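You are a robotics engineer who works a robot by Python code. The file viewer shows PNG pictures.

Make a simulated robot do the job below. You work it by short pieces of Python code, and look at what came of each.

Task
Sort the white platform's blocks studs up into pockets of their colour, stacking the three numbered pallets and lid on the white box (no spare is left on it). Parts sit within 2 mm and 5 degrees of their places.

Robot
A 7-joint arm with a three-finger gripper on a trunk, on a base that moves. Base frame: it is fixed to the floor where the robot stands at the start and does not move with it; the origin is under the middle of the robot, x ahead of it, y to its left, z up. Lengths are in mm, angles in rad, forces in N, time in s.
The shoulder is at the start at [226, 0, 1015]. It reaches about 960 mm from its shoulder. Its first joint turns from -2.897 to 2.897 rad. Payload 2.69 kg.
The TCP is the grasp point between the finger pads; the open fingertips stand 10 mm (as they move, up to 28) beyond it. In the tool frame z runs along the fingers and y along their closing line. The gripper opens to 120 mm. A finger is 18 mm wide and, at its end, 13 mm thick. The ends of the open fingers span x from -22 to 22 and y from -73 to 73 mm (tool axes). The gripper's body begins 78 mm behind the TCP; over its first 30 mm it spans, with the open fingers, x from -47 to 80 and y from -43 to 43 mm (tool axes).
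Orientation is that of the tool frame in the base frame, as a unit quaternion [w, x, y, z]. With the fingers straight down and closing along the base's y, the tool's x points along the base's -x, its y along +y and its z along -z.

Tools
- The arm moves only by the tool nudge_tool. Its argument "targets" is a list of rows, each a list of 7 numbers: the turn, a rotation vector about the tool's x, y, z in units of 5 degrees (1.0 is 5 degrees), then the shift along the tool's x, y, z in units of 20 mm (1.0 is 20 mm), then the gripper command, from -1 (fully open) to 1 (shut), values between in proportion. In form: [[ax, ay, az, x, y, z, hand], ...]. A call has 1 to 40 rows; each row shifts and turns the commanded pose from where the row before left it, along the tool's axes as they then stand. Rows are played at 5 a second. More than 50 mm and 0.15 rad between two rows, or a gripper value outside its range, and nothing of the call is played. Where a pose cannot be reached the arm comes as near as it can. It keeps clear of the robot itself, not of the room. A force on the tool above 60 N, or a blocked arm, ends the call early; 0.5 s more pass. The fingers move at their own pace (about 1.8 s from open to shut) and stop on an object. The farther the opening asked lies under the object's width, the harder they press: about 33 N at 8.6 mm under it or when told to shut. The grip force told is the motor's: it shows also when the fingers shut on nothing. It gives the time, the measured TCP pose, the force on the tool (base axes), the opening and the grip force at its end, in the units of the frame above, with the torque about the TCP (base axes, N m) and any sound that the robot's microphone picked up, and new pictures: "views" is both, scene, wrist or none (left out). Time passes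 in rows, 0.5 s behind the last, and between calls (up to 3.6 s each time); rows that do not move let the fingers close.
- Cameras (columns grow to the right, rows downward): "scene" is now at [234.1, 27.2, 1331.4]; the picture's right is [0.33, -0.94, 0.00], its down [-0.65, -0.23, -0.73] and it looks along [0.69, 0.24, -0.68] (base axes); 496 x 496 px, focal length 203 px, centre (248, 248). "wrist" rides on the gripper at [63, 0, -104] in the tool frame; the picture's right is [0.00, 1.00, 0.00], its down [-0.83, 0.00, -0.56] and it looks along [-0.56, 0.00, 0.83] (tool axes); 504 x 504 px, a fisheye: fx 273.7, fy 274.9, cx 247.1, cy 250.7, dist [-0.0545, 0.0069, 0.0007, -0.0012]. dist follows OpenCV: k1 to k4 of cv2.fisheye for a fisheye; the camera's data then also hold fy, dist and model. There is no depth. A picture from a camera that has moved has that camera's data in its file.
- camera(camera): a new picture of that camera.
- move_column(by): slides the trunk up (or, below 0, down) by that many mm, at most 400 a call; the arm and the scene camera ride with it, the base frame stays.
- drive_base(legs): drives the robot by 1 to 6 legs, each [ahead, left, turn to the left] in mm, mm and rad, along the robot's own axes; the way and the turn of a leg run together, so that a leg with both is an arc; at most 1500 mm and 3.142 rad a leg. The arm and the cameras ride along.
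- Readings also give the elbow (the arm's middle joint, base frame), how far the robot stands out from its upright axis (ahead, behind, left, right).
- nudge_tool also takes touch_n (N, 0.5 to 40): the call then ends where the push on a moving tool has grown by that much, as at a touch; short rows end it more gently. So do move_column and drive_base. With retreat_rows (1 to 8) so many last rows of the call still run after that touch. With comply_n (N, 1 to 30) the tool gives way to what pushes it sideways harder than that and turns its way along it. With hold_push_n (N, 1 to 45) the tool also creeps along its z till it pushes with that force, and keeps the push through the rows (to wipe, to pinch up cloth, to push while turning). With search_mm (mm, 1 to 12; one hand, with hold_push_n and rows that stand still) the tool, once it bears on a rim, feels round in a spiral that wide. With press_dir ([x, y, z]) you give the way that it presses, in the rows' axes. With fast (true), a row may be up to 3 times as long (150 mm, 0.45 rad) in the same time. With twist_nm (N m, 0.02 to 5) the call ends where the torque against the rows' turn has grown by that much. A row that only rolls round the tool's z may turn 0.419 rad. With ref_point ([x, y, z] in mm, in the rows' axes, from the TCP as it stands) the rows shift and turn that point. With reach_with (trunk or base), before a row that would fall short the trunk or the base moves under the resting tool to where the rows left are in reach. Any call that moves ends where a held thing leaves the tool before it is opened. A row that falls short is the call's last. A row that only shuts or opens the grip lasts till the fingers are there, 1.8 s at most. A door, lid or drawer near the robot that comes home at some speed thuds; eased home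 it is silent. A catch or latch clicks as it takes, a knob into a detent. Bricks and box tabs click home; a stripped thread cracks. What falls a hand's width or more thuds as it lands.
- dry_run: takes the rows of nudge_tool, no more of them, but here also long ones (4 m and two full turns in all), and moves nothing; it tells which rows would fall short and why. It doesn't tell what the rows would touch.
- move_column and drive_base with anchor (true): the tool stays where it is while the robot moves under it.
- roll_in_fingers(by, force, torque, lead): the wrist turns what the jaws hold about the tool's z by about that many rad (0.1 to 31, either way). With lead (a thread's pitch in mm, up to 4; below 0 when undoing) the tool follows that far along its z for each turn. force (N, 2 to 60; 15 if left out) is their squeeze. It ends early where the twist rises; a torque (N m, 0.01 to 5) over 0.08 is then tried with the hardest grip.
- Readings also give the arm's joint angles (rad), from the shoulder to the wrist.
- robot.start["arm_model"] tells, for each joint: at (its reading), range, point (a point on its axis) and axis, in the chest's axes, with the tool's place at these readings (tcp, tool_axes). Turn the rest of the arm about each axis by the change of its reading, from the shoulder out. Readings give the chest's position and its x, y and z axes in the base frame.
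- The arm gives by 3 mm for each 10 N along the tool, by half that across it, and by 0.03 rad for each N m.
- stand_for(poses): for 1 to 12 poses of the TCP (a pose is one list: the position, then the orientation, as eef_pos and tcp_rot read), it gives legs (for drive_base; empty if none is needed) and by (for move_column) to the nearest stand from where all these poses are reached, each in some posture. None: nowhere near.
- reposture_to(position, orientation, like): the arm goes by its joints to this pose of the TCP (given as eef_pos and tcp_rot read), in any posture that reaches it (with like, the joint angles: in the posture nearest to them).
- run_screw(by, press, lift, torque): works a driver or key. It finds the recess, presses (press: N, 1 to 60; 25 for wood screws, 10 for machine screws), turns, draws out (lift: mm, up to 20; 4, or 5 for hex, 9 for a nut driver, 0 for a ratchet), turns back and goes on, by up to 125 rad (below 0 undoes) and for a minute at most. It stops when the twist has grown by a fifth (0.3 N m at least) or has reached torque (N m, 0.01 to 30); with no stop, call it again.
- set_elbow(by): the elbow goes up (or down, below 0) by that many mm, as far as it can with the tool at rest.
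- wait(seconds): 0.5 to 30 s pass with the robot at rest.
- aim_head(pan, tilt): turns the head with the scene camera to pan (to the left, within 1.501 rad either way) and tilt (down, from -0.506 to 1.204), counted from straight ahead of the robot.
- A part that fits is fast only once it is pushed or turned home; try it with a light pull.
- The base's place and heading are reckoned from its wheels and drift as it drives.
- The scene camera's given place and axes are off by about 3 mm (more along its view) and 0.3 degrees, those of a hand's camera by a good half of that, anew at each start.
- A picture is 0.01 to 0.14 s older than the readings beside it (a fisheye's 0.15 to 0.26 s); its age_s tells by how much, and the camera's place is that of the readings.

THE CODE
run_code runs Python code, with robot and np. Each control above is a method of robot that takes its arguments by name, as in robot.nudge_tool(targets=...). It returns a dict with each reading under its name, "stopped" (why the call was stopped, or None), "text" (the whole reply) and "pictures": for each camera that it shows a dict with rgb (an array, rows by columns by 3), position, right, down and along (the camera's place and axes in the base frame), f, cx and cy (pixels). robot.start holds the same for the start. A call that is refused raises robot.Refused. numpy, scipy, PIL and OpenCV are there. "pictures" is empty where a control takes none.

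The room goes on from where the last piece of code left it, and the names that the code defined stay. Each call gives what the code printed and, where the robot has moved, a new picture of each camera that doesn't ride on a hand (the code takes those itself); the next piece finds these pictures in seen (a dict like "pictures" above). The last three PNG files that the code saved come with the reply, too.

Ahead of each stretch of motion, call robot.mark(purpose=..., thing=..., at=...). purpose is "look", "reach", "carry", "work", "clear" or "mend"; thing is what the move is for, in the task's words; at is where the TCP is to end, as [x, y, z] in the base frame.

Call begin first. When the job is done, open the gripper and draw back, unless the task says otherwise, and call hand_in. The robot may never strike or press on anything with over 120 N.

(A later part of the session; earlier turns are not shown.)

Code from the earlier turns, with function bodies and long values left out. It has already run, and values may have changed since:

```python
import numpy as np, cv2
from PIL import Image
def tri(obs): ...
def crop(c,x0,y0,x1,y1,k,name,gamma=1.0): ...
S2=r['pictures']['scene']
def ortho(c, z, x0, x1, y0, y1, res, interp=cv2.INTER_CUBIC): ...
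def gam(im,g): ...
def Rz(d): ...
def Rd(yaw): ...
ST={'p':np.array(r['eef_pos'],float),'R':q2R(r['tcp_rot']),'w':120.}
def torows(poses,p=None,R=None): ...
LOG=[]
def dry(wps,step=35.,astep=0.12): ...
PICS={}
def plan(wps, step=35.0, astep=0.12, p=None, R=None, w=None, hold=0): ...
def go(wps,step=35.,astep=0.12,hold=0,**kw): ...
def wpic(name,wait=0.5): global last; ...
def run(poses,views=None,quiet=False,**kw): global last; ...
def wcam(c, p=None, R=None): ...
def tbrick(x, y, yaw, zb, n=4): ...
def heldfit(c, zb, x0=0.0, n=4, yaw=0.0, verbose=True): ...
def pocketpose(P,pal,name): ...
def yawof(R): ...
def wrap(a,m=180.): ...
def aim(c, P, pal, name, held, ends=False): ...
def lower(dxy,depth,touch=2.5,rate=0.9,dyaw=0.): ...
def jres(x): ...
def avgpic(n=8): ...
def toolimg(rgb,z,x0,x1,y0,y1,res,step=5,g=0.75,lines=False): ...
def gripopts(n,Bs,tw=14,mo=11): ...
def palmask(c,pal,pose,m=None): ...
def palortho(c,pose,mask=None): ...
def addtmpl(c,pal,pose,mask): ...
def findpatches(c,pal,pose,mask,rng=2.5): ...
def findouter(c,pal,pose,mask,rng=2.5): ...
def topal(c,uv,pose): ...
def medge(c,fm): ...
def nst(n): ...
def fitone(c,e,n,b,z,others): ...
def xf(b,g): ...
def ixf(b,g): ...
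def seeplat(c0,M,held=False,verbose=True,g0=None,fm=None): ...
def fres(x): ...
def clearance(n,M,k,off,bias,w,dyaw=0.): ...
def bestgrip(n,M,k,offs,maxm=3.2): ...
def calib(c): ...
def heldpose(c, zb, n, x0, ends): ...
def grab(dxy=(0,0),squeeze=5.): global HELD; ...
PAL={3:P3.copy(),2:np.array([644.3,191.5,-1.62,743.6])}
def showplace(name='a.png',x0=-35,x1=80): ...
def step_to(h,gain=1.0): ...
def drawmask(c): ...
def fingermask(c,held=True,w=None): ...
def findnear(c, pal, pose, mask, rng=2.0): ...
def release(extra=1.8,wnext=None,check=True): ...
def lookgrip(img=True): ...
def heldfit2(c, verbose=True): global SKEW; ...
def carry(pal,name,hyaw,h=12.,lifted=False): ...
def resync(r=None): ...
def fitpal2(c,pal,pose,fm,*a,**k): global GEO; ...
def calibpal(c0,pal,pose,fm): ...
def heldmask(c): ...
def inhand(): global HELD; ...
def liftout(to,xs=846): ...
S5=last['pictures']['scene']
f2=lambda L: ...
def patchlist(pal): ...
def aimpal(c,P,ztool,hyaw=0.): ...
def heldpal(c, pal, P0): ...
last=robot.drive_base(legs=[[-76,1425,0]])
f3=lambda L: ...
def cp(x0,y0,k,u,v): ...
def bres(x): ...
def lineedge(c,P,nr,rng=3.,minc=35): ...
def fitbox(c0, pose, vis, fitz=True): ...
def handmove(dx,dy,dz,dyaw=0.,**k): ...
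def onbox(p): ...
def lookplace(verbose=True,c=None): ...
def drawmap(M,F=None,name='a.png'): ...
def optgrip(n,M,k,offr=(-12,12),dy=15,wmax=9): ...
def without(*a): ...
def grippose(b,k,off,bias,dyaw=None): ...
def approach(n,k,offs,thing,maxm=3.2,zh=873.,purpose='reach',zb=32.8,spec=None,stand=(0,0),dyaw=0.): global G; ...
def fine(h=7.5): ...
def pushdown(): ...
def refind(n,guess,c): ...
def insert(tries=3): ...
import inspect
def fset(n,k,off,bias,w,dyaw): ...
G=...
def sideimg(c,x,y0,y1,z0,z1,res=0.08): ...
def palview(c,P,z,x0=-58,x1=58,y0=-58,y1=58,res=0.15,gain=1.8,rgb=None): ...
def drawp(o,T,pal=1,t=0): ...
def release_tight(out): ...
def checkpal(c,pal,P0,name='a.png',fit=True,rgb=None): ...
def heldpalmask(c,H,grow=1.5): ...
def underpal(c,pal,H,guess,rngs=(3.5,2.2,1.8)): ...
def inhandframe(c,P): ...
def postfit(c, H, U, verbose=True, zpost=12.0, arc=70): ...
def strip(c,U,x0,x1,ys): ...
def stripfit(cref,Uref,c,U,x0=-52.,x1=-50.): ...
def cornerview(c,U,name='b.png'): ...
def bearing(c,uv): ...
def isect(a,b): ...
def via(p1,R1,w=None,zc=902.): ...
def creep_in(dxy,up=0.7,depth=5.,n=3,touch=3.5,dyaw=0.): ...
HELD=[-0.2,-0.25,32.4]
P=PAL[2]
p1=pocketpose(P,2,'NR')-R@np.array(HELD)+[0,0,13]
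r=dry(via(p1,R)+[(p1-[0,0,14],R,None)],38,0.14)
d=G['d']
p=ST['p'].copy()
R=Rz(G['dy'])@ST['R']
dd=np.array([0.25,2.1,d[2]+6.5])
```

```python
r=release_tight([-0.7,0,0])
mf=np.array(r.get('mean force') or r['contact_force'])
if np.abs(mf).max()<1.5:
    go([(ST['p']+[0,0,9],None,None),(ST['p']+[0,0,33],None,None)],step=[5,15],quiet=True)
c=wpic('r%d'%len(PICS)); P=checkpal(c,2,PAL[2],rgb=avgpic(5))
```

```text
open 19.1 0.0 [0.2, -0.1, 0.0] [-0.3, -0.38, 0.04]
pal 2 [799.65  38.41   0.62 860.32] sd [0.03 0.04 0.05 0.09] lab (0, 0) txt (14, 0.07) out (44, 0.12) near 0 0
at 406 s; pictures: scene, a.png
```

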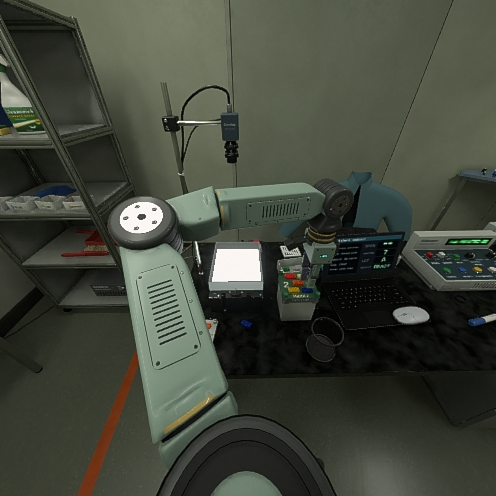

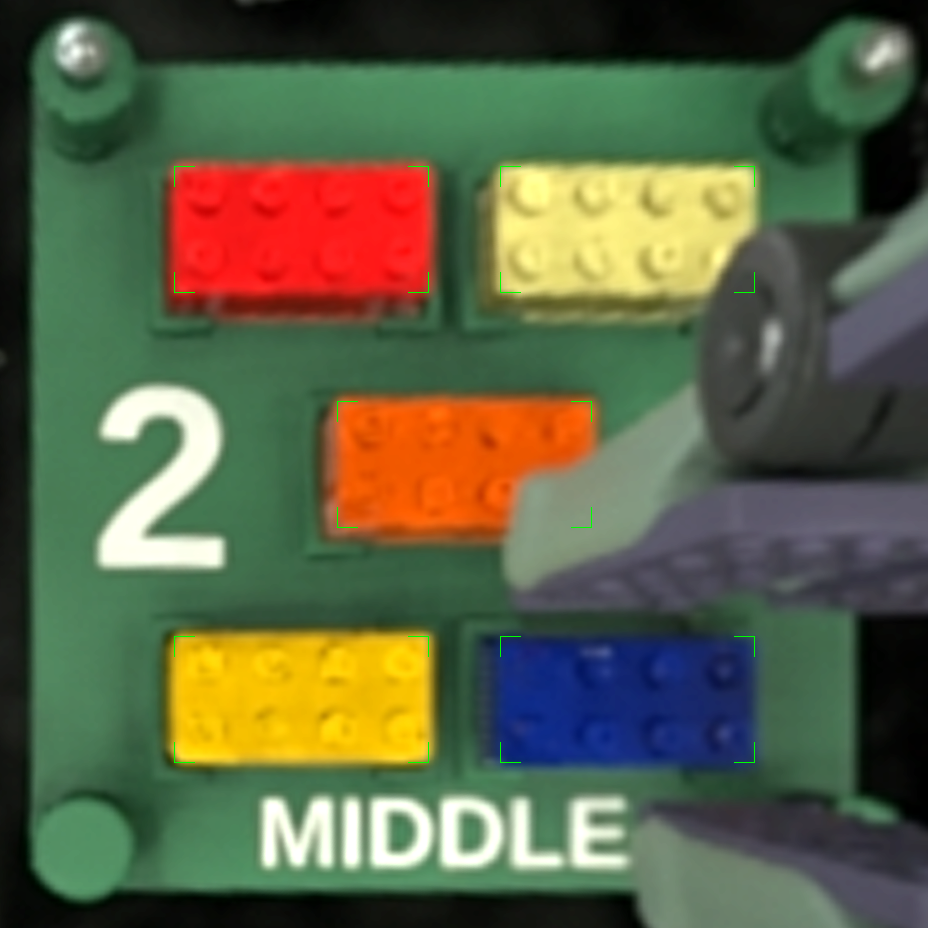

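```python
PAL[2]=np.array([799.6,38.6,0.66,859.3]); P3=PAL[3].copy(); P3[1]+=1.5
wp=[((755,70,930),Rd(200),None),((725,170,925),Rd(110),70),((705,290,905),Rd(20),115),(np.r_[P3[:2],850],Rd(P3[2]),115),(np.r_[P3[:2],772],Rd(P3[2]),115)]
ps=plan(wp,[38,38,38,38,25],0.148); print(len(ps))
r=robot.dry_run(targets=torows(ps[:40])); print(r['text'])
if 'every row' in r['text']:
    robot.mark(purpose='reach',thing='pallet 3',at=[float(P3[0]),float(P3[1]),754.])
    run(ps[:38],quiet=True)
    if len(ps)>38: run(ps[38:])
    c=wpic('q11'); P=checkpal(c,3,P3,rgb=avgpic(5)); d,dy=aimpal(c,P,13.3); print(d,dy,c['w'])
    Image.fromarray(gam(c['rgb'],0.75)).resize((1008,1008),Image.LANCZOS).save('b.png')
```

```text
38
every row is in reach
pal 3 [703.69 357.01  -7.05 743.35] sd [0.04 0.03 0.04 0.07] lab (0, 0) txt (18, 0.05) out (40, 0.13) near 0 0
[  5.74   1.03 -15.75] -0.6249036085387161 114.4
at 414 s; pictures: scene, a.png, b.png
```

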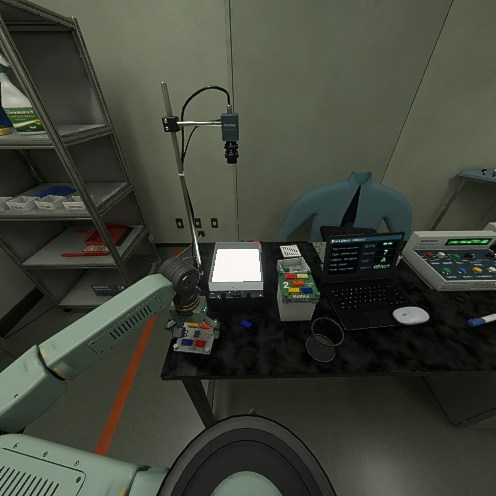

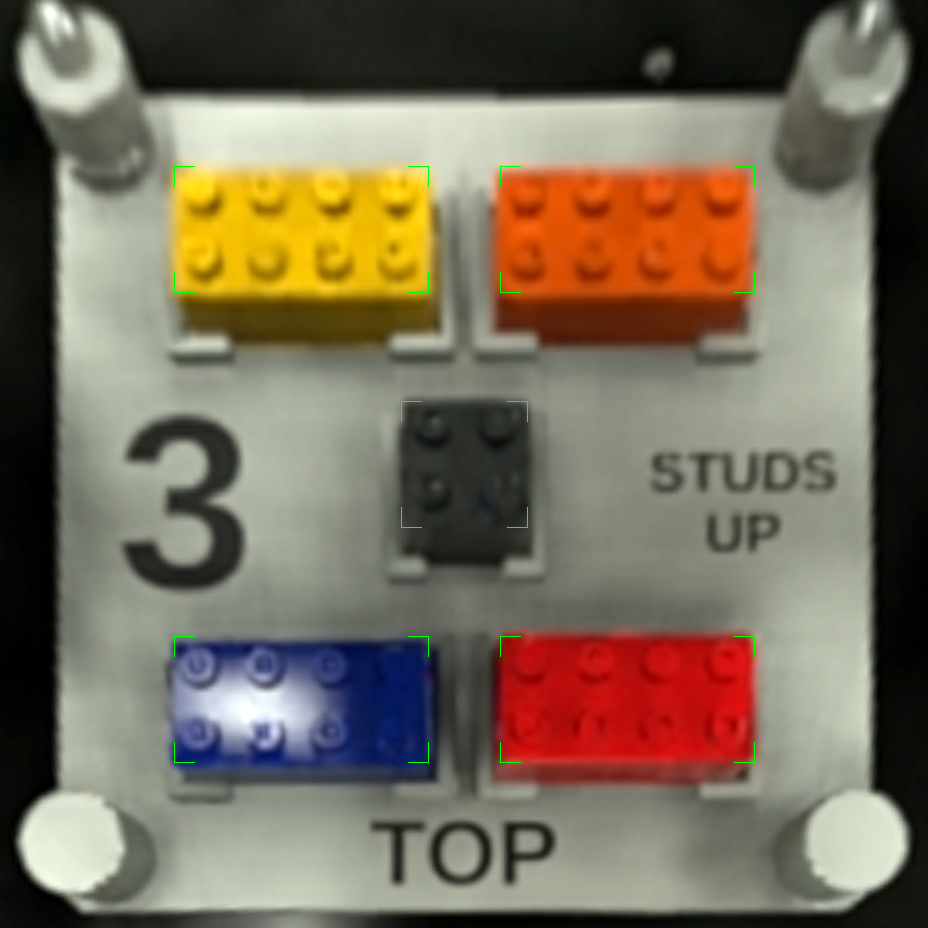

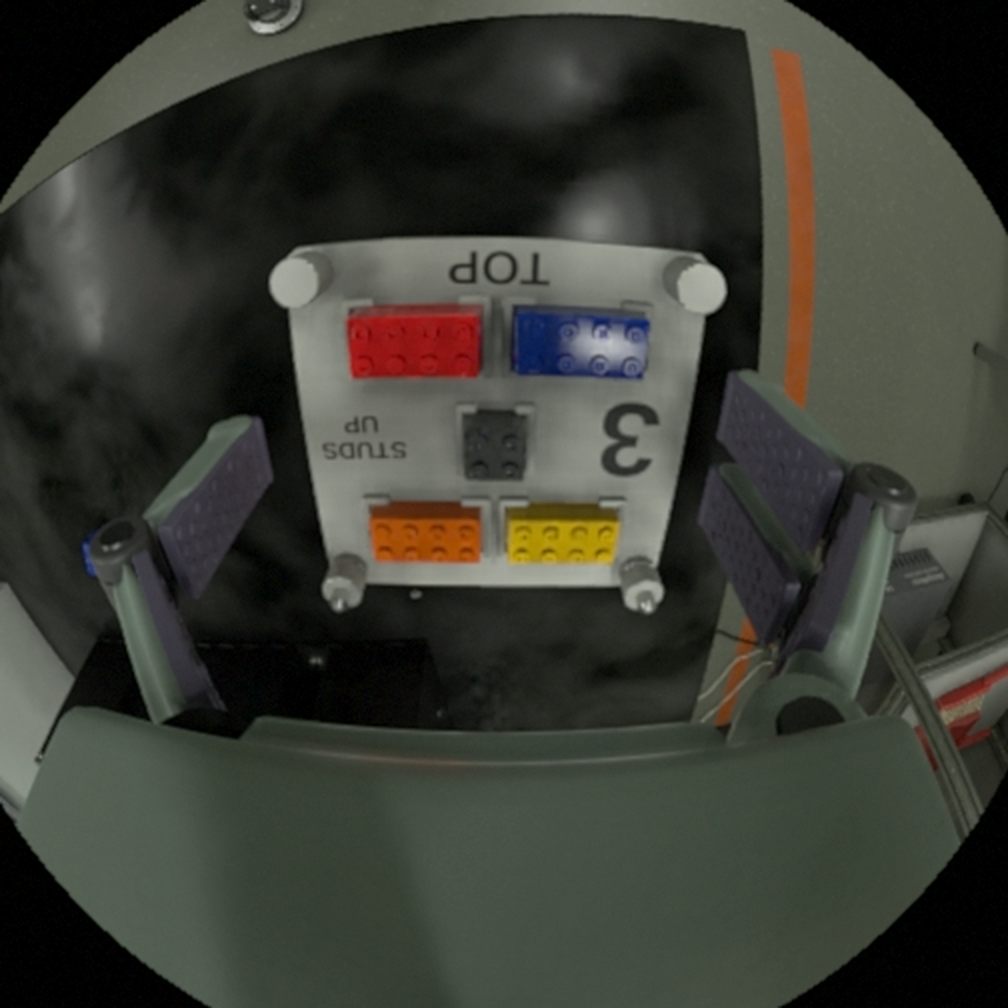

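```python
p=ST['p'].copy(); R=Rz(dy)@ST['R']
poses=[(p+[d[0]*u,d[1]*u*0.8,-z],R,ST['w']) for z,u in ((2.5,.4),(6,.8),(10,.95),(13,1),(15,1),(16.2,1),(17.2,1),(18.2,1),(19.2,1),(20.2,1),(21.2,1),(22.2,1))]
r=run(poses,touch_n=2.5)
c=wpic('q12'); H3=heldpal(c,3,np.array([0,0,0,-10.])); print(c['w'],last.get('mean force'))
if r['stopped'] and H3[3]>-11.2:
    p=ST['p'].copy(); up=12.5+H3[3]-0.5; print('up',up)
    r=run([(p+[0,0,up],ST['R'],ST['w']),(p+[0,0,up],ST['R'],101.5)])
    c=wpic('q13'); H3=heldpal(c,3,H3+[0,0,0,-2]); print(c['w'],last.get('mean force'))
```

```text
STOPPED stopped in row 12: the force on the tool changed by as much as was asked; the commanded pose now lies on the row's line, as far along as the tool got
t 417.3 pos [703.7, 355.3, 752.5] err [-2.42 -0.65  0.  ] rot err [ 0.11 -0.01  0.54] F [-0.4, -0.2, 0.9] w 114.4 g 0.2 stop stopped in row 12: the force on the tool changed by as much as was asked; the commanded pose now lies on the row's line, as far along as the tool got
   q [-1.52, 1.484, 1.604, 2.197, 1.662, 1.597, 2.574] elbow [406.6, 555.1, 981.1] []
pal 3 [-1.43  0.24 -0.14 -9.7 ] sd [0.04 0.03 0.04 0.06] lab (0, 0) txt (18, 0.05) out (28, 0.12) near 0 0
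114.4 [-0.08, 0.86, 0.67]
up 2.2994267829527466
t 419.0 pos [704.5, 356.2, 756.1] err [-1.62  0.25  1.3 ] rot err [0.   0.   0.54] F [0.0, 0.0, 3.3] w 108.2 g 19.6 stop None
   q [-1.52, 1.485, 1.597, 2.199, 1.655, 1.6, 2.574] elbow [404.2, 553.9, 984.1] []
pal 3 [ -1.5   -0.22  -0.2  -12.55] sd [0.04 0.03 0.04 0.06] lab (0, 0) txt (18, 0.04) out (26, 0.11) near 0 0
108.2 [0.28, -0.18, 3.03]
at 420 s; pictures: scene
```

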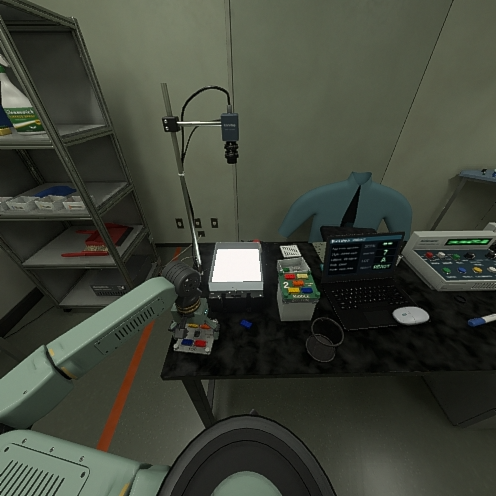

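```python
P2=PAL[2]; R=Rd(P2[2]-H3[2]); seat=np.r_[P2[:2]-Rz(P2[2])[:2,:2]@H3[:2],P2[3]+16-H3[3]]; print(seat)
robot.mark(purpose='carry',thing='pallet 3',at=[float(v) for v in seat])
go([(ST['p']+[0,0,25],None,None)],step=9,quiet=True)
c=wpic('q14'); H3b=heldpal(c,3,H3); print(c['w'],last.get('mean force'))
if np.abs(H3b-H3).max()<0.5:
    p0=ST['p'].copy(); hov=seat+[20,0,13]
    wp=[(np.r_[p0[:2]+[3,-15],865],None,None),(np.r_[p0[:2]+[18,-75],912],None,None),(hov+[-10,25,11],R,None),(hov,R,None)]
    go(wp,step=[28,30,32,12])
    c=wpic('q15'); c['rgb']=avgpic(5); H3=heldpal(c,3,H3b); g=inhandframe(c,P2); print(g); U=underpal(c,2,H3,g); Ub=postfit(c,H3,U)
    Image.fromarray(gam(c['rgb'],0.75)).resize((1008,1008),Image.LANCZOS).save('b.png')
```

```text
[801.1   38.83 887.85]
pal 3 [ -1.5   -0.22  -0.19 -12.56] sd [0.04 0.03 0.04 0.06] lab (0, 0) txt (18, 0.04) out (26, 0.12) near 0 0
108.2 [-0.16, 0.12, -0.89]
t 425.3 pos [822.4, 39.5, 901.7] err [1.3  0.67 0.85] rot err [0.34 0.   0.4 ] F [-0.6, 0.0, -1.2] w 108.2 g 19.6 stop None
   q [-0.583, 1.833, 1.477, 1.745, 1.297, 1.62, 1.925] elbow [657.5, 360.8, 1111.7] []
pal 3 [ -1.48  -0.23  -0.2  -12.63] sd [0.04 0.03 0.04 0.07] lab (0, 0) txt (18, 0.05) out (25, 0.26) near 0 0
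[-22.33  -0.98  -0.6  -42.6 ]
pal 2 [-22.49  -0.89  -0.56 -41.11] sd [0.04 0.1  0.12 0.28] lab (0, 0) txt (10, 0.04) out (16, 0.12) near 0 0
posts [-22.53  -0.95  -0.61 -41.11] r 6.14 19 5 9 rms 0.05
at 426 s; pictures: scene, b.png
```

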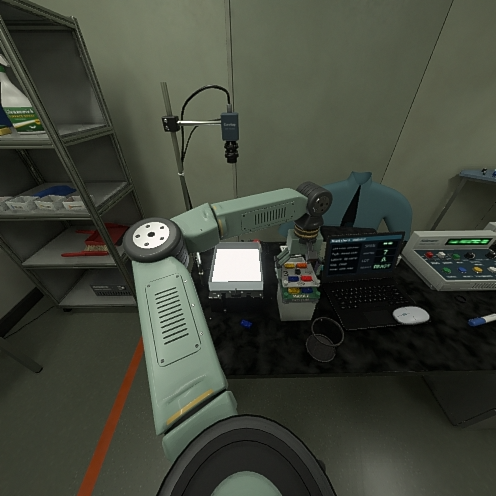

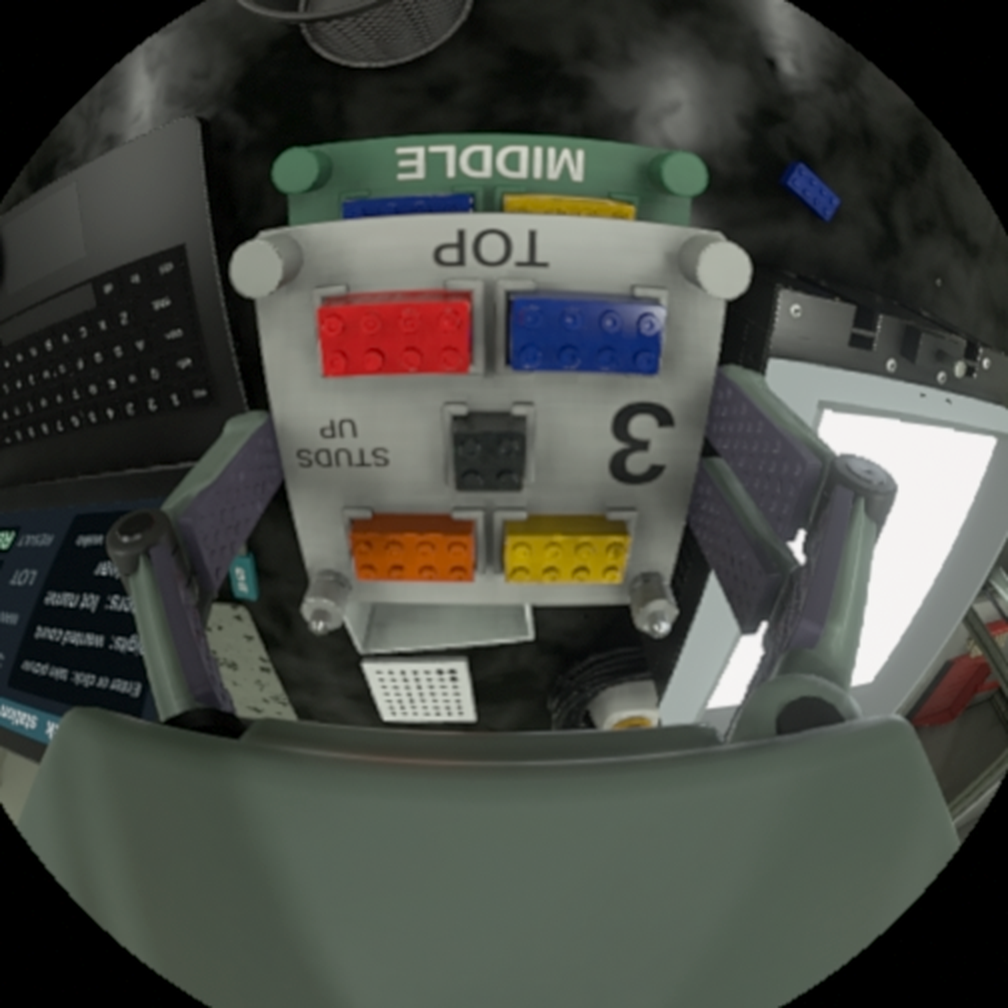

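```python
d=U[:2]-H3[:2]; handmove(d[0]+4.2,d[1]+1.1,-2.6,-0.33,step=12)
c=wpic('q16'); c['rgb']=avgpic(5); H3=heldpal(c,3,H3); U2=postfit(c,H3,[H3[0]-4.2,H3[1],H3[2],U[3]+2.6]); U3=stripfit(PICS['q15'],Ub,c,U2); print('rest',U3-H3)
crop(c,100,70,400,170,4,'b.png',0.7)
```

```text
t 426.8 pos [804.0, 39.4, 898.5] err [-0.29  0.38  0.25] rot err [0.23 0.   0.28] F [-1.4, 0.6, -1.4] w 108.2 g 19.8 stop None
   q [-0.606, 1.834, 1.466, 1.812, 1.292, 1.611, 1.892] elbow [654.9, 363.2, 1110.9] []
pal 3 [ -1.49  -0.22  -0.19 -12.57] sd [0.04 0.03 0.04 0.07] lab (0, 0) txt (18, 0.04) out (22, 0.24) near 0 0
posts [ -6.02  -0.2   -0.08 -38.51] r 6.16 20 2 5 rms 0.16
strip corr 0.976 dy -0.60 dz 0.25
rest [ -4.53  -0.58   0.11 -25.68]
at 427 s; pictures: scene, b.png
```

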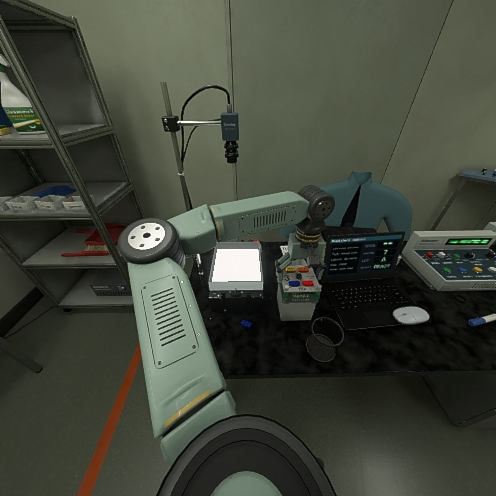

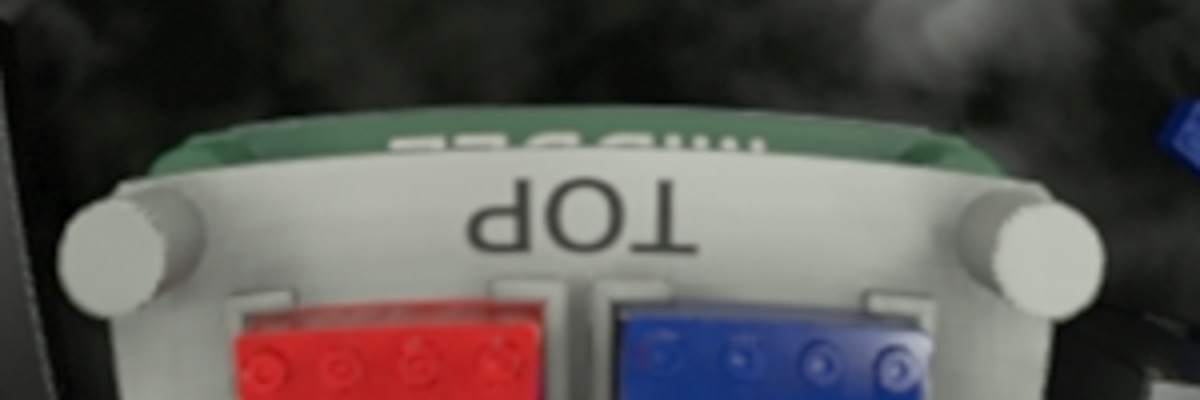

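```python
z0=ST['p'][2]; dd=Rz(yawof(ST['R']))@[-4.4,-0.4,0]; p=ST['p'].copy(); R=Rz(0.05)@ST['R']
poses=[(p+dd*u+[0,0,-0.6*u],R,ST['w']) for u in(0.4,0.75,0.93,1.0)]+[(p+dd+[0,0,-0.6-1.0*(i+1)],R,ST['w']) for i in range(12)]
r=run(poses,touch_n=3.0); print('went',z0-ST['p'][2])
c=wpic('q17'); H3b=heldpal(c,3,H3); print(last.get('mean force'),last['torque']); crop(c,100,70,400,170,4,'b.png',0.7)
```

```text
STOPPED stopped in row 15: the force on the tool changed by as much as was asked; the commanded pose now lies on the row's line, as far along as the tool got
t 430.7 pos [801.0, 38.9, 889.4] err [1.11 0.32 0.  ] rot err [0.23 0.12 0.23] F [-0.6, 0.1, 0.3] w 108.2 g 19.3 stop stopped in row 15: the force on the tool changed by as much as was asked; the commanded pose now lies on the row's line, as far along as the tool got
   q [-0.607, 1.822, 1.477, 1.831, 1.304, 1.597, 1.878] elbow [653.9, 367.5, 1108.1] []
went 8.84643785005926
pal 3 [ -1.48  -0.22  -0.2  -12.59] sd [0.04 0.03 0.04 0.07] lab (0, 0) txt (18, 0.04) out (25, 0.18) near 0 0
[-0.16, 0.07, 0.11] [-0.02, 0.01, 0.02]
at 431 s; pictures: scene, b.png
```

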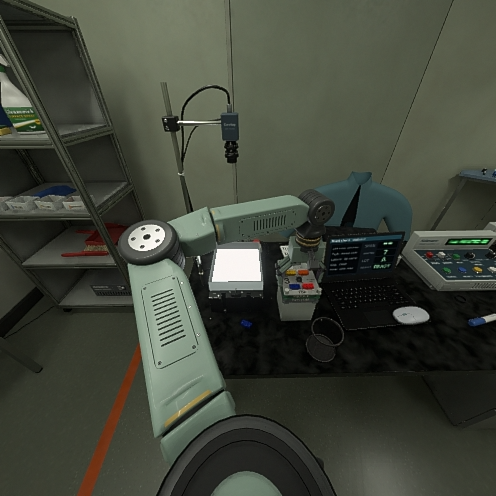

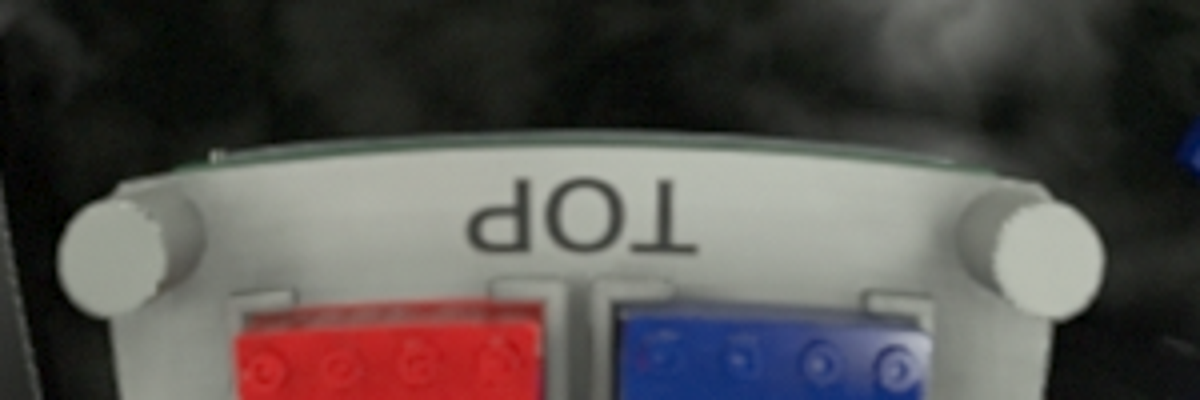

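```python
p=ST['p'].copy(); robot.mark(purpose='clear',thing='pallet 3',at=[float(v) for v in p+[0,0,45]])
r=run([(p,ST['R'],116.)],quiet=True); print(r['width'],r['contact_force'])
go([(p+[0,0,45],None,None)],step=15,quiet=True)
c=wpic('q18'); P=checkpal(c,3,np.array([799.6,38.6,0.66,875.5]),rgb=avgpic(5)); PAL[3]=0.5*(P+np.array([799.6,38.6,0.66,875.4]))
for n in ['S0','S1','S2','S3','S4','S5']:
    s=globals()[n]; print(n,np.round(s['position']),np.round(s['along'],2))
print([(k,PICS[k]['tcp'].tolist()) for k in PICS if PICS[k]['tcp'][1]<-300])
```

```text
115.5 [0.1, -0.8, 0.5]
pal 3 [798.84  39.13   0.66 875.5 ] sd [0.04 0.03 0.04 0.1 ] lab (0, 0) txt (18, 0.06) out (40, 0.22) near 0 0
S0 [ 234.   27. 1331.] [ 0.69  0.24 -0.68]
S1 [ 386.  255. 1331.] [ 0.69  0.24 -0.68]
S2 [ 373.  174. 1336.] [ 0.59 -0.49 -0.64]
S3 [ 319.  316. 1344.] [ 0.1   0.82 -0.56]
S4 [ 394.  228. 1340.] [ 0.8 -0.  -0.6]
S5 [  430. -1220.  1344.] [ 0.8 -0.  -0.6]
[('W20', [760.6, -1264.9, 949.3]), ('W21', [1011.4, -1265.7, 814.5]), ('W22', [1006.1, -1267.5, 765.9]), ('W23', [1005.2, -1267.8, 753.6]), ('W24', [1005.1, -1265.3, 782.7])]
at 434 s; pictures: scene, a.png
```

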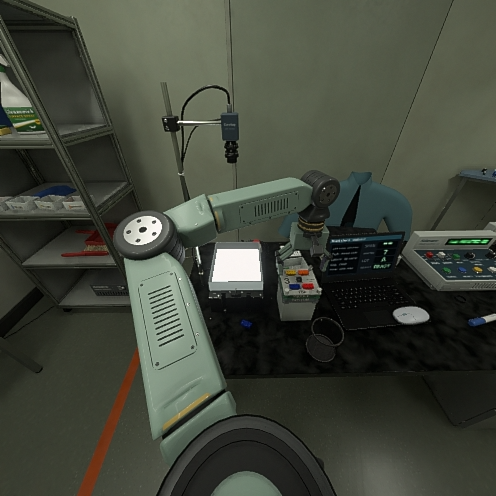

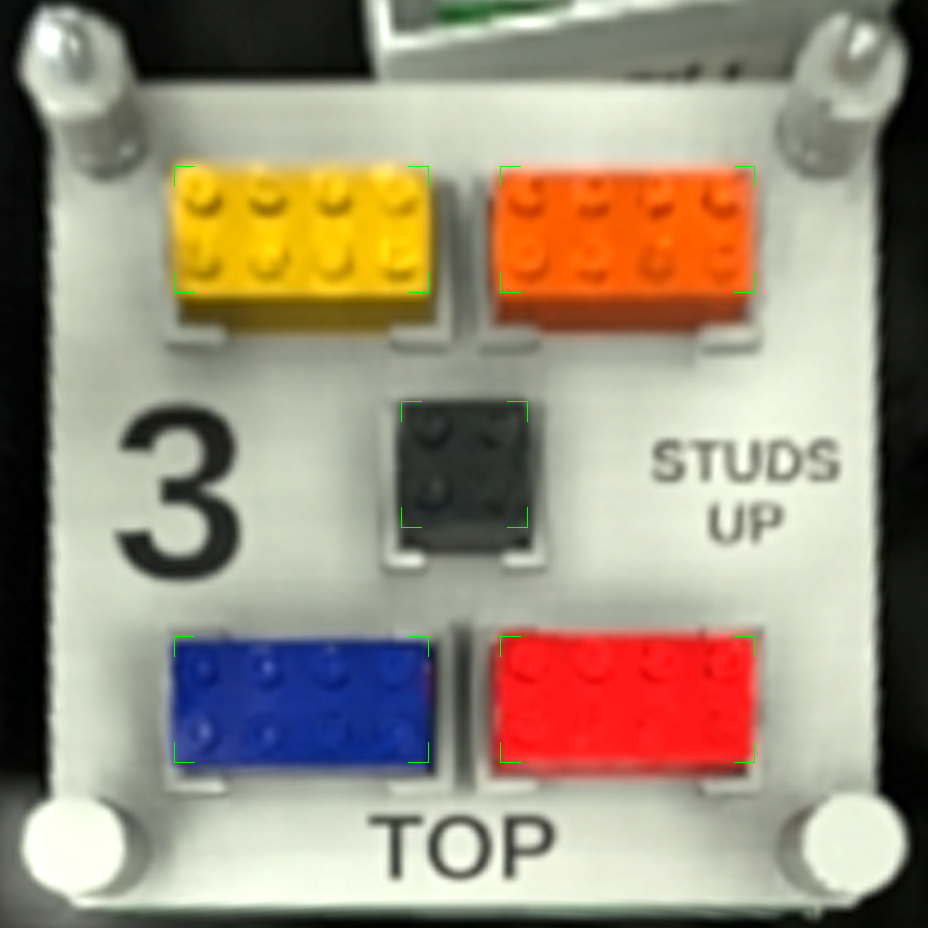

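```python
Image.fromarray(gam(S5['rgb'],0.7)).resize((992,992),Image.LANCZOS).save('a.png')
Image.fromarray(np.hstack([gam(PICS['W20']['rgb'],0.7),gam(PICS['W21']['rgb'],0.7)])).resize((1612,806),Image.LANCZOS).save('b.png')
Image.fromarray(gam(S2['rgb'],0.7)).resize((992,992),Image.LANCZOS).save('c.png')
for L_ in LOG:
    pass
print([ (l['time'],l['robot x, y, heading']) for l in LOG[::40] if 'robot x, y, heading' in l])
```

```text
[(9.2, [149.5, 226.2, -0.004]), (89.3, [149.5, 226.2, -0.004]), (181.2, [183.4, -1219.1, -0.005]), (271.8, [121.5, 203.3, -0.008]), (354.0, [121.5, 203.3, -0.008])]
at 434 s; pictures: a.png, b.png, c.png
```

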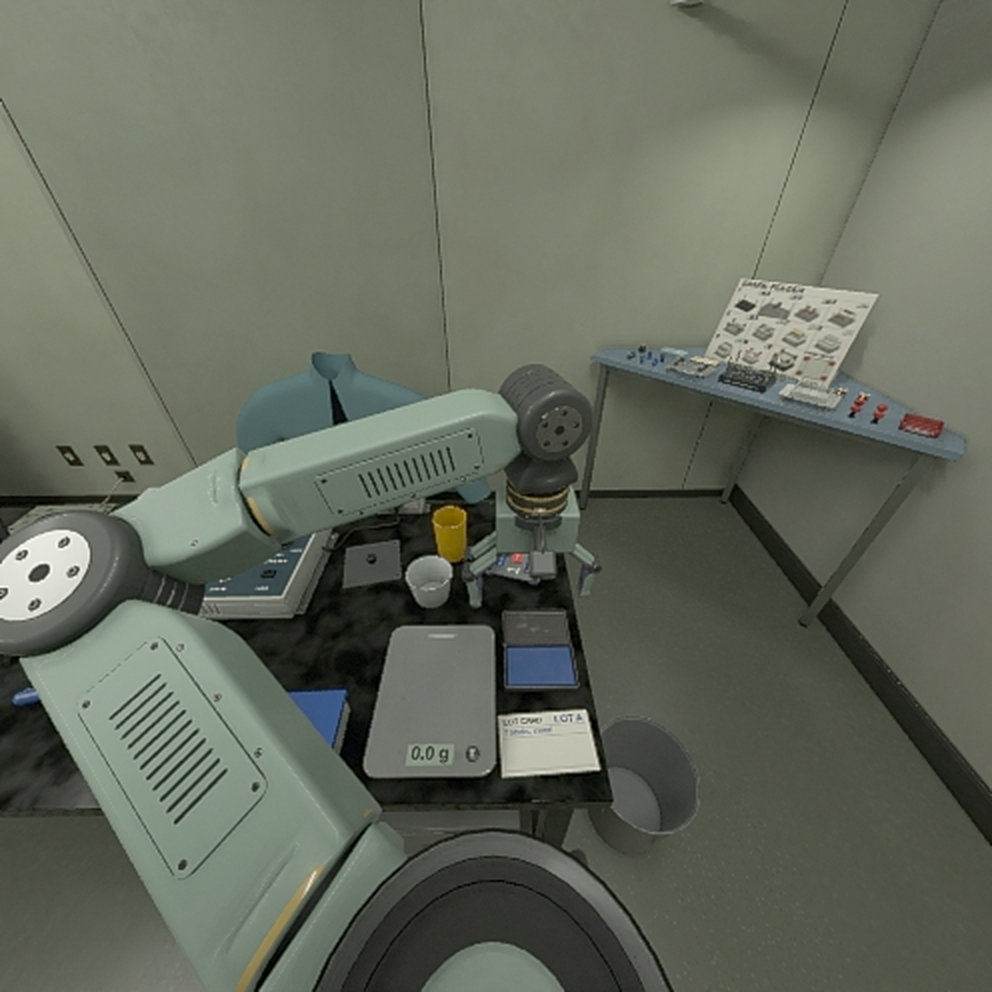

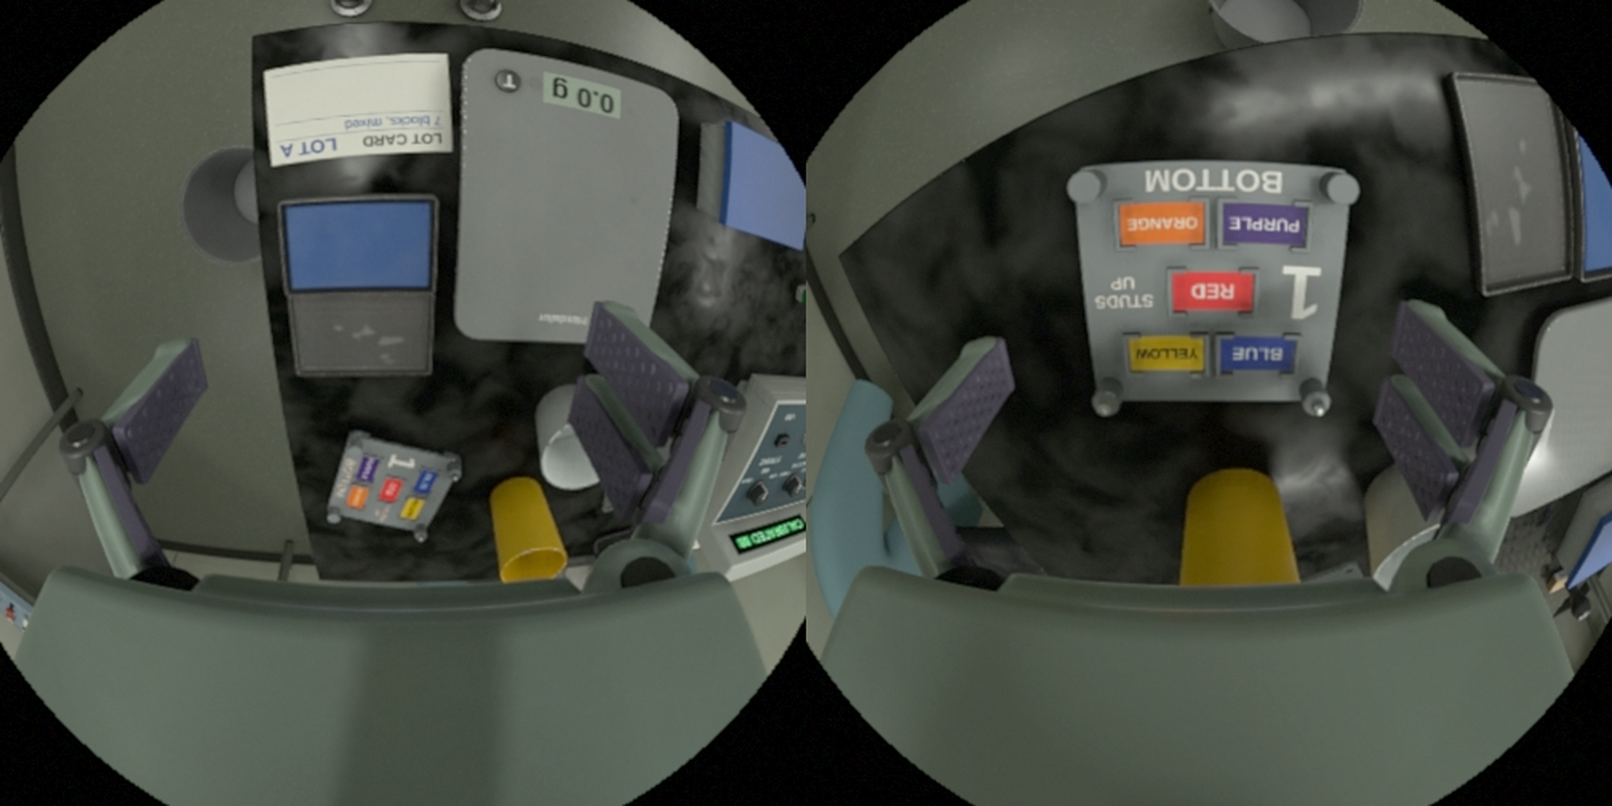

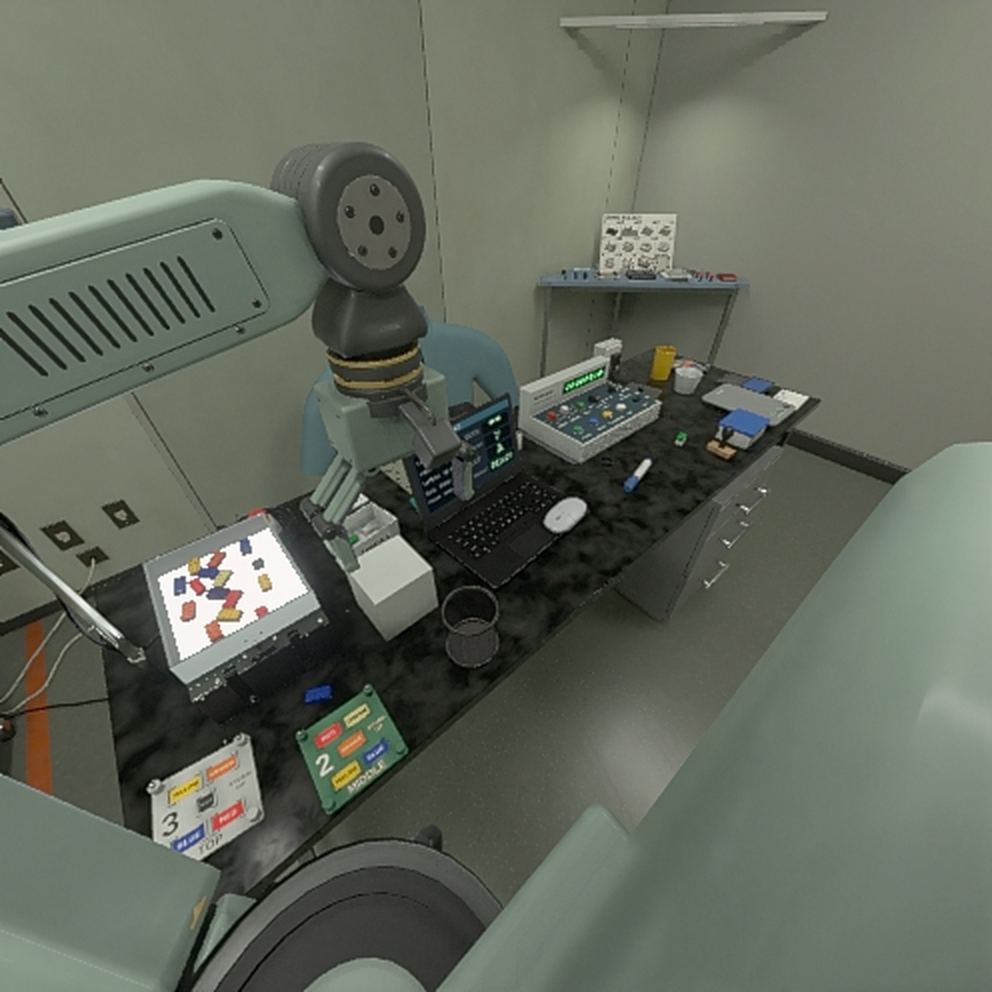

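```python
robot.mark(purpose='reach',thing='lid',at=[1000.,-975.,780.])
go([((690,45,955),Rd(0),60.)],step=35,quiet=True)
r=robot.drive_base(legs=[[85,-1030,0]]); last=r; resync(); print(r['text'])
S6=robot.camera(camera='scene')['pictures']['scene']
c=wpic('d1'); Image.fromarray(gam(c['rgb'],0.7)).resize((1008,1008),Image.LANCZOS).save('b.png')
Image.fromarray(gam(S6['rgb'],0.7)).resize((992,992),Image.LANCZOS).save('a.png')
```

```text
time: 443.6
eef_pos: [778.8, -995.2, 957.2]
tcp_rot: [0.002, -0.008, 1.0, 0.001]
contact_force: [0.2, 0.2, -1.0]
torque: [0.01, 0.0, 0.0]
width: 59.6
gripper_force: 0.1
joint angles: [-0.73, 1.922, 1.25, 2.112, 1.108, 1.649, 1.667]
elbow: [708.0, -646.9, 1147.0]
trunk travel left (down, up): [-591.0, 22.0]
robot x, y, heading: [208.4, -844.5, -0.003]
stands out: [617.0, 306.0, 306.0, 306.0]
chest position: [335.3, -841.9, 1014.8]
chest axes: [[1.0, -0.0011, 0.0], [0.0011, 1.0, -0.0002], [0.0, 0.0002, 1.0]]
head pan, tilt: [0.002, 0.649]
at 444 s; pictures: scene, b.png, a.png
```

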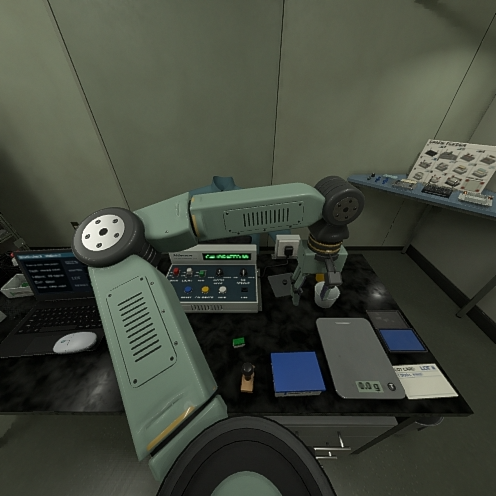

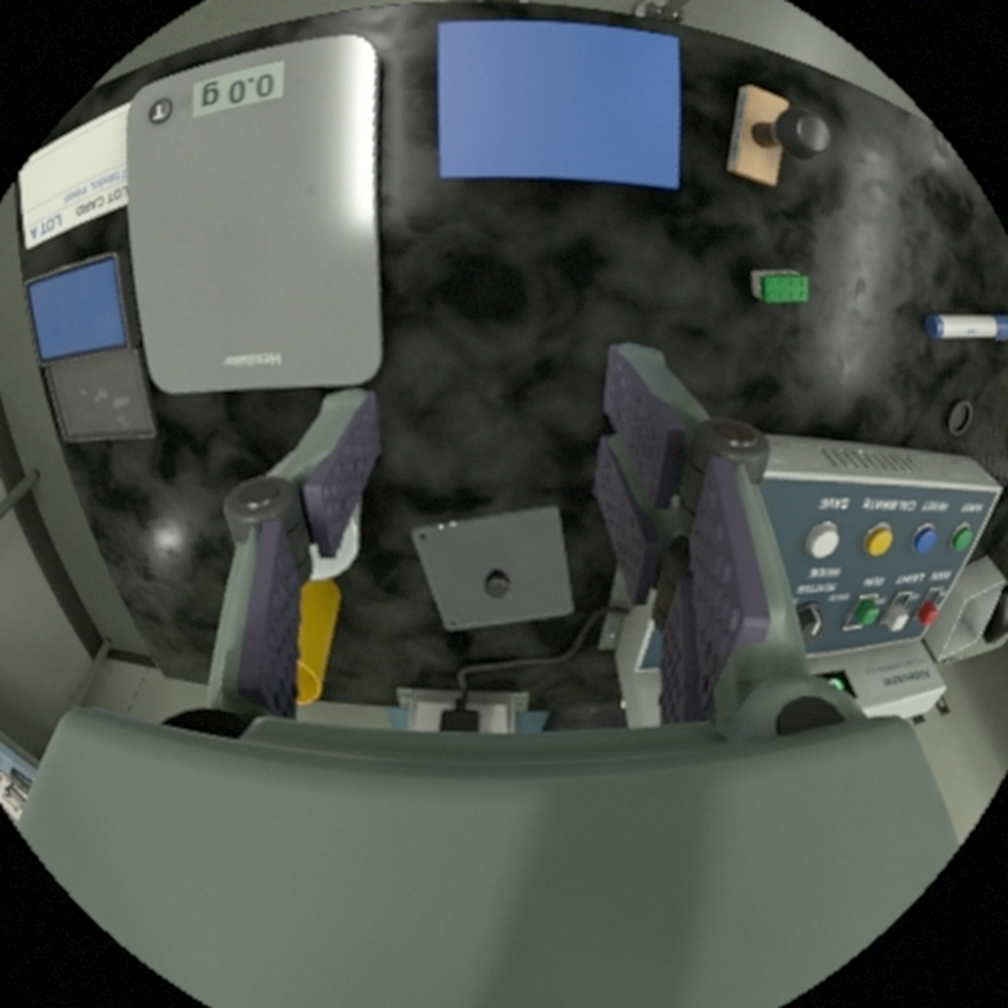

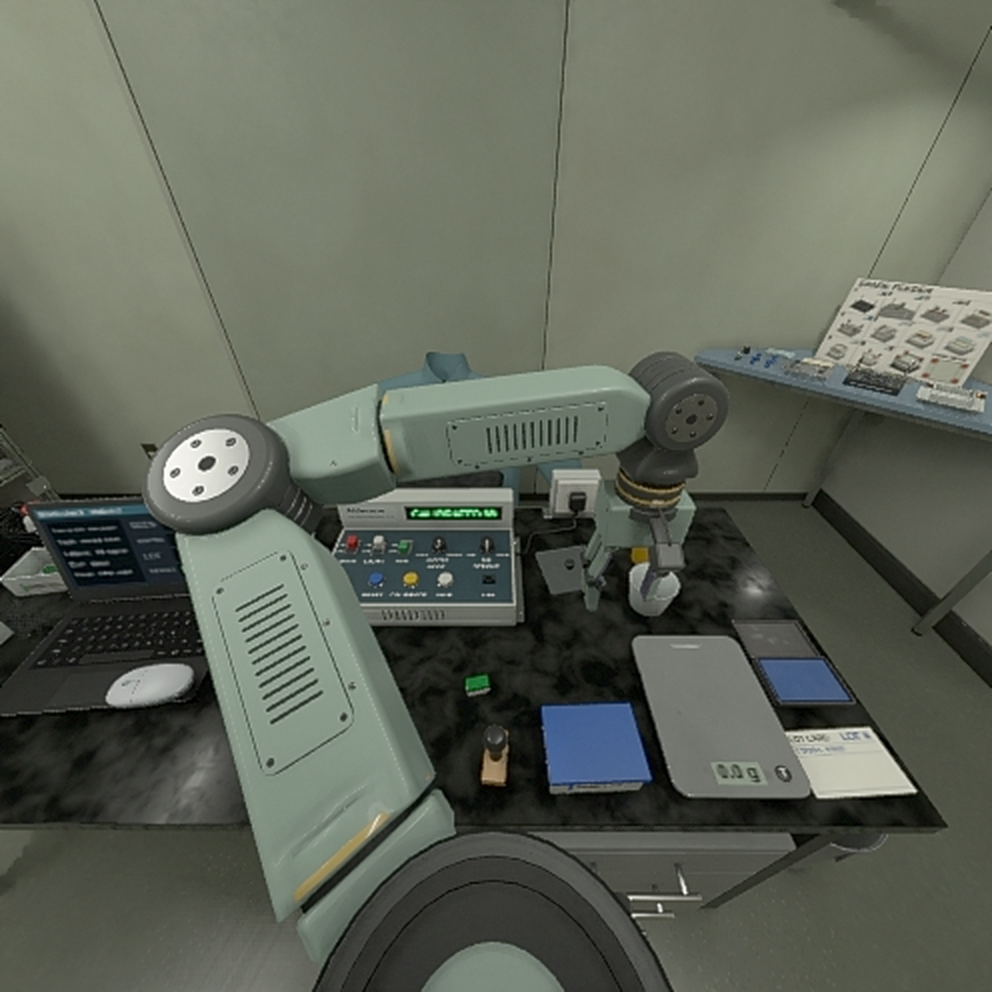

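```python
c['rgb']=avgpic(8); cc=wcam(c)
o=gam(ortho(cc,743,900,1100,-1100,-880,0.22),0.7).copy()
for x in range(900,1101,20): cv2.putText(o,str(x),(2,int((1100-x)/0.22)),0,0.5,(0,255,255),1); cv2.line(o,(0,int((1100-x)/0.22)),(20,int((1100-x)/0.22)),(0,255,255),1)
for y in range(-1100,-879,20): cv2.putText(o,str(y),(int((-880-y)/0.22)-20,30),0,0.5,(0,255,255),1); cv2.line(o,(int((-880-y)/0.22),0),(int((-880-y)/0.22),15),(0,255,255),1)
Image.fromarray(o).save('a.png')
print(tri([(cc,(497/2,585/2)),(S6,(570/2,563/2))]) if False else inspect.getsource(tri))
```

```text
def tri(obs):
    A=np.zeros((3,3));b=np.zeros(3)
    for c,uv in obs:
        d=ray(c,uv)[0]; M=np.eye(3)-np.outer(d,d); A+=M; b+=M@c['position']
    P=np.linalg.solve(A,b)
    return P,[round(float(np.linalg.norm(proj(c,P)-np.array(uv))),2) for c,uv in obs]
at 444 s; pictures: a.png
```

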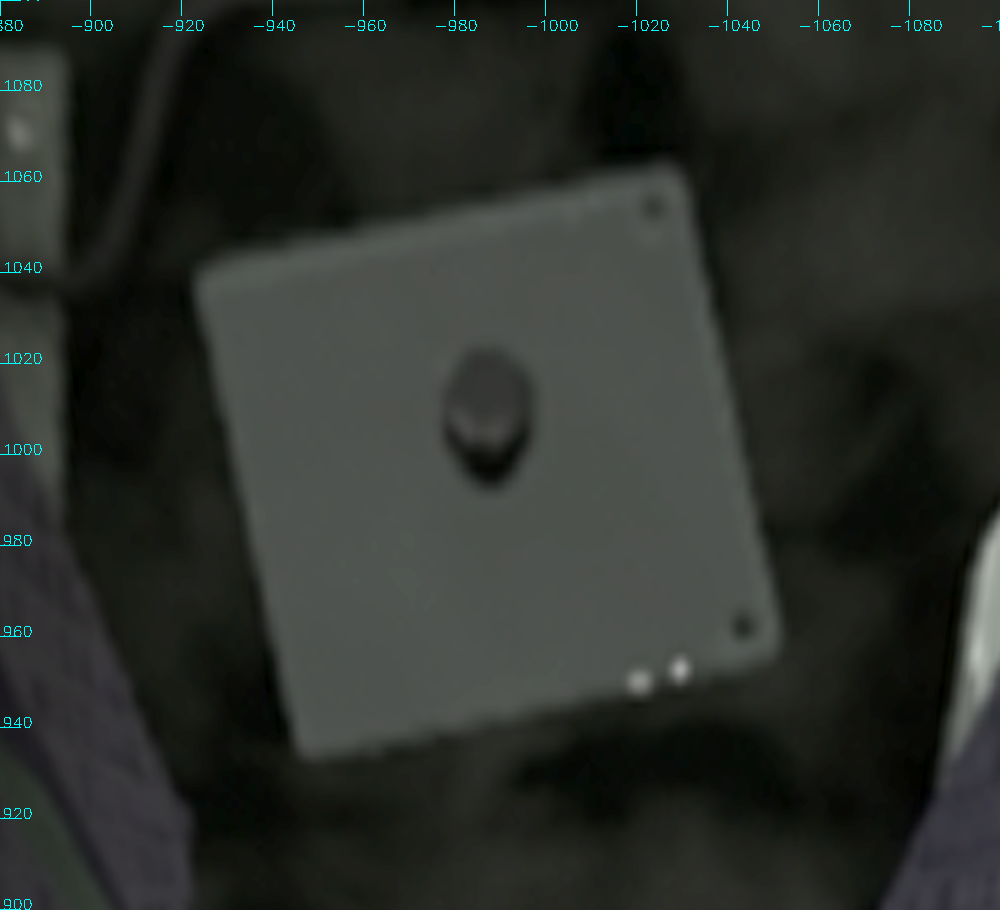

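```python
wp=[((900,-990,925),Rd(55),36),((990,-987,860),Rd(102),36),((998,-987,803),Rd(102),36)]
r=dry(wp+[((998,-987,772),Rd(102),36)],36,0.14)
robot.mark(purpose='reach',thing='lid',at=[998.,-987.,774.])
if 'every row' in r['text']:
    go(wp,step=[36,36,24],astep=0.14)
    c=wpic('d2'); c['rgb']=avgpic(6); Image.fromarray(gam(c['rgb'],0.7)).resize((1008,1008),Image.LANCZOS).save('b.png')
    Image.fromarray(toolimg(c['rgb'],c['tcp'][2]-743,-70,70,-70,70,0.14,step=10,g=0.7)).save('a.png')
```

```text
every row is in reach
t 448.0 pos [997.2, -987.4, 802.5] err [-0.8 -0.4 -0.5] rot err [0.23 0.11 0.09] F [0.2, 0.4, 0.9] w 35.4 g 0.0 stop None
   q [-0.466, 1.789, 1.756, 1.468, 1.333, 1.417, 0.396] elbow [766.3, -712.2, 1084.9] []
at 448 s; pictures: scene, b.png, a.png
```

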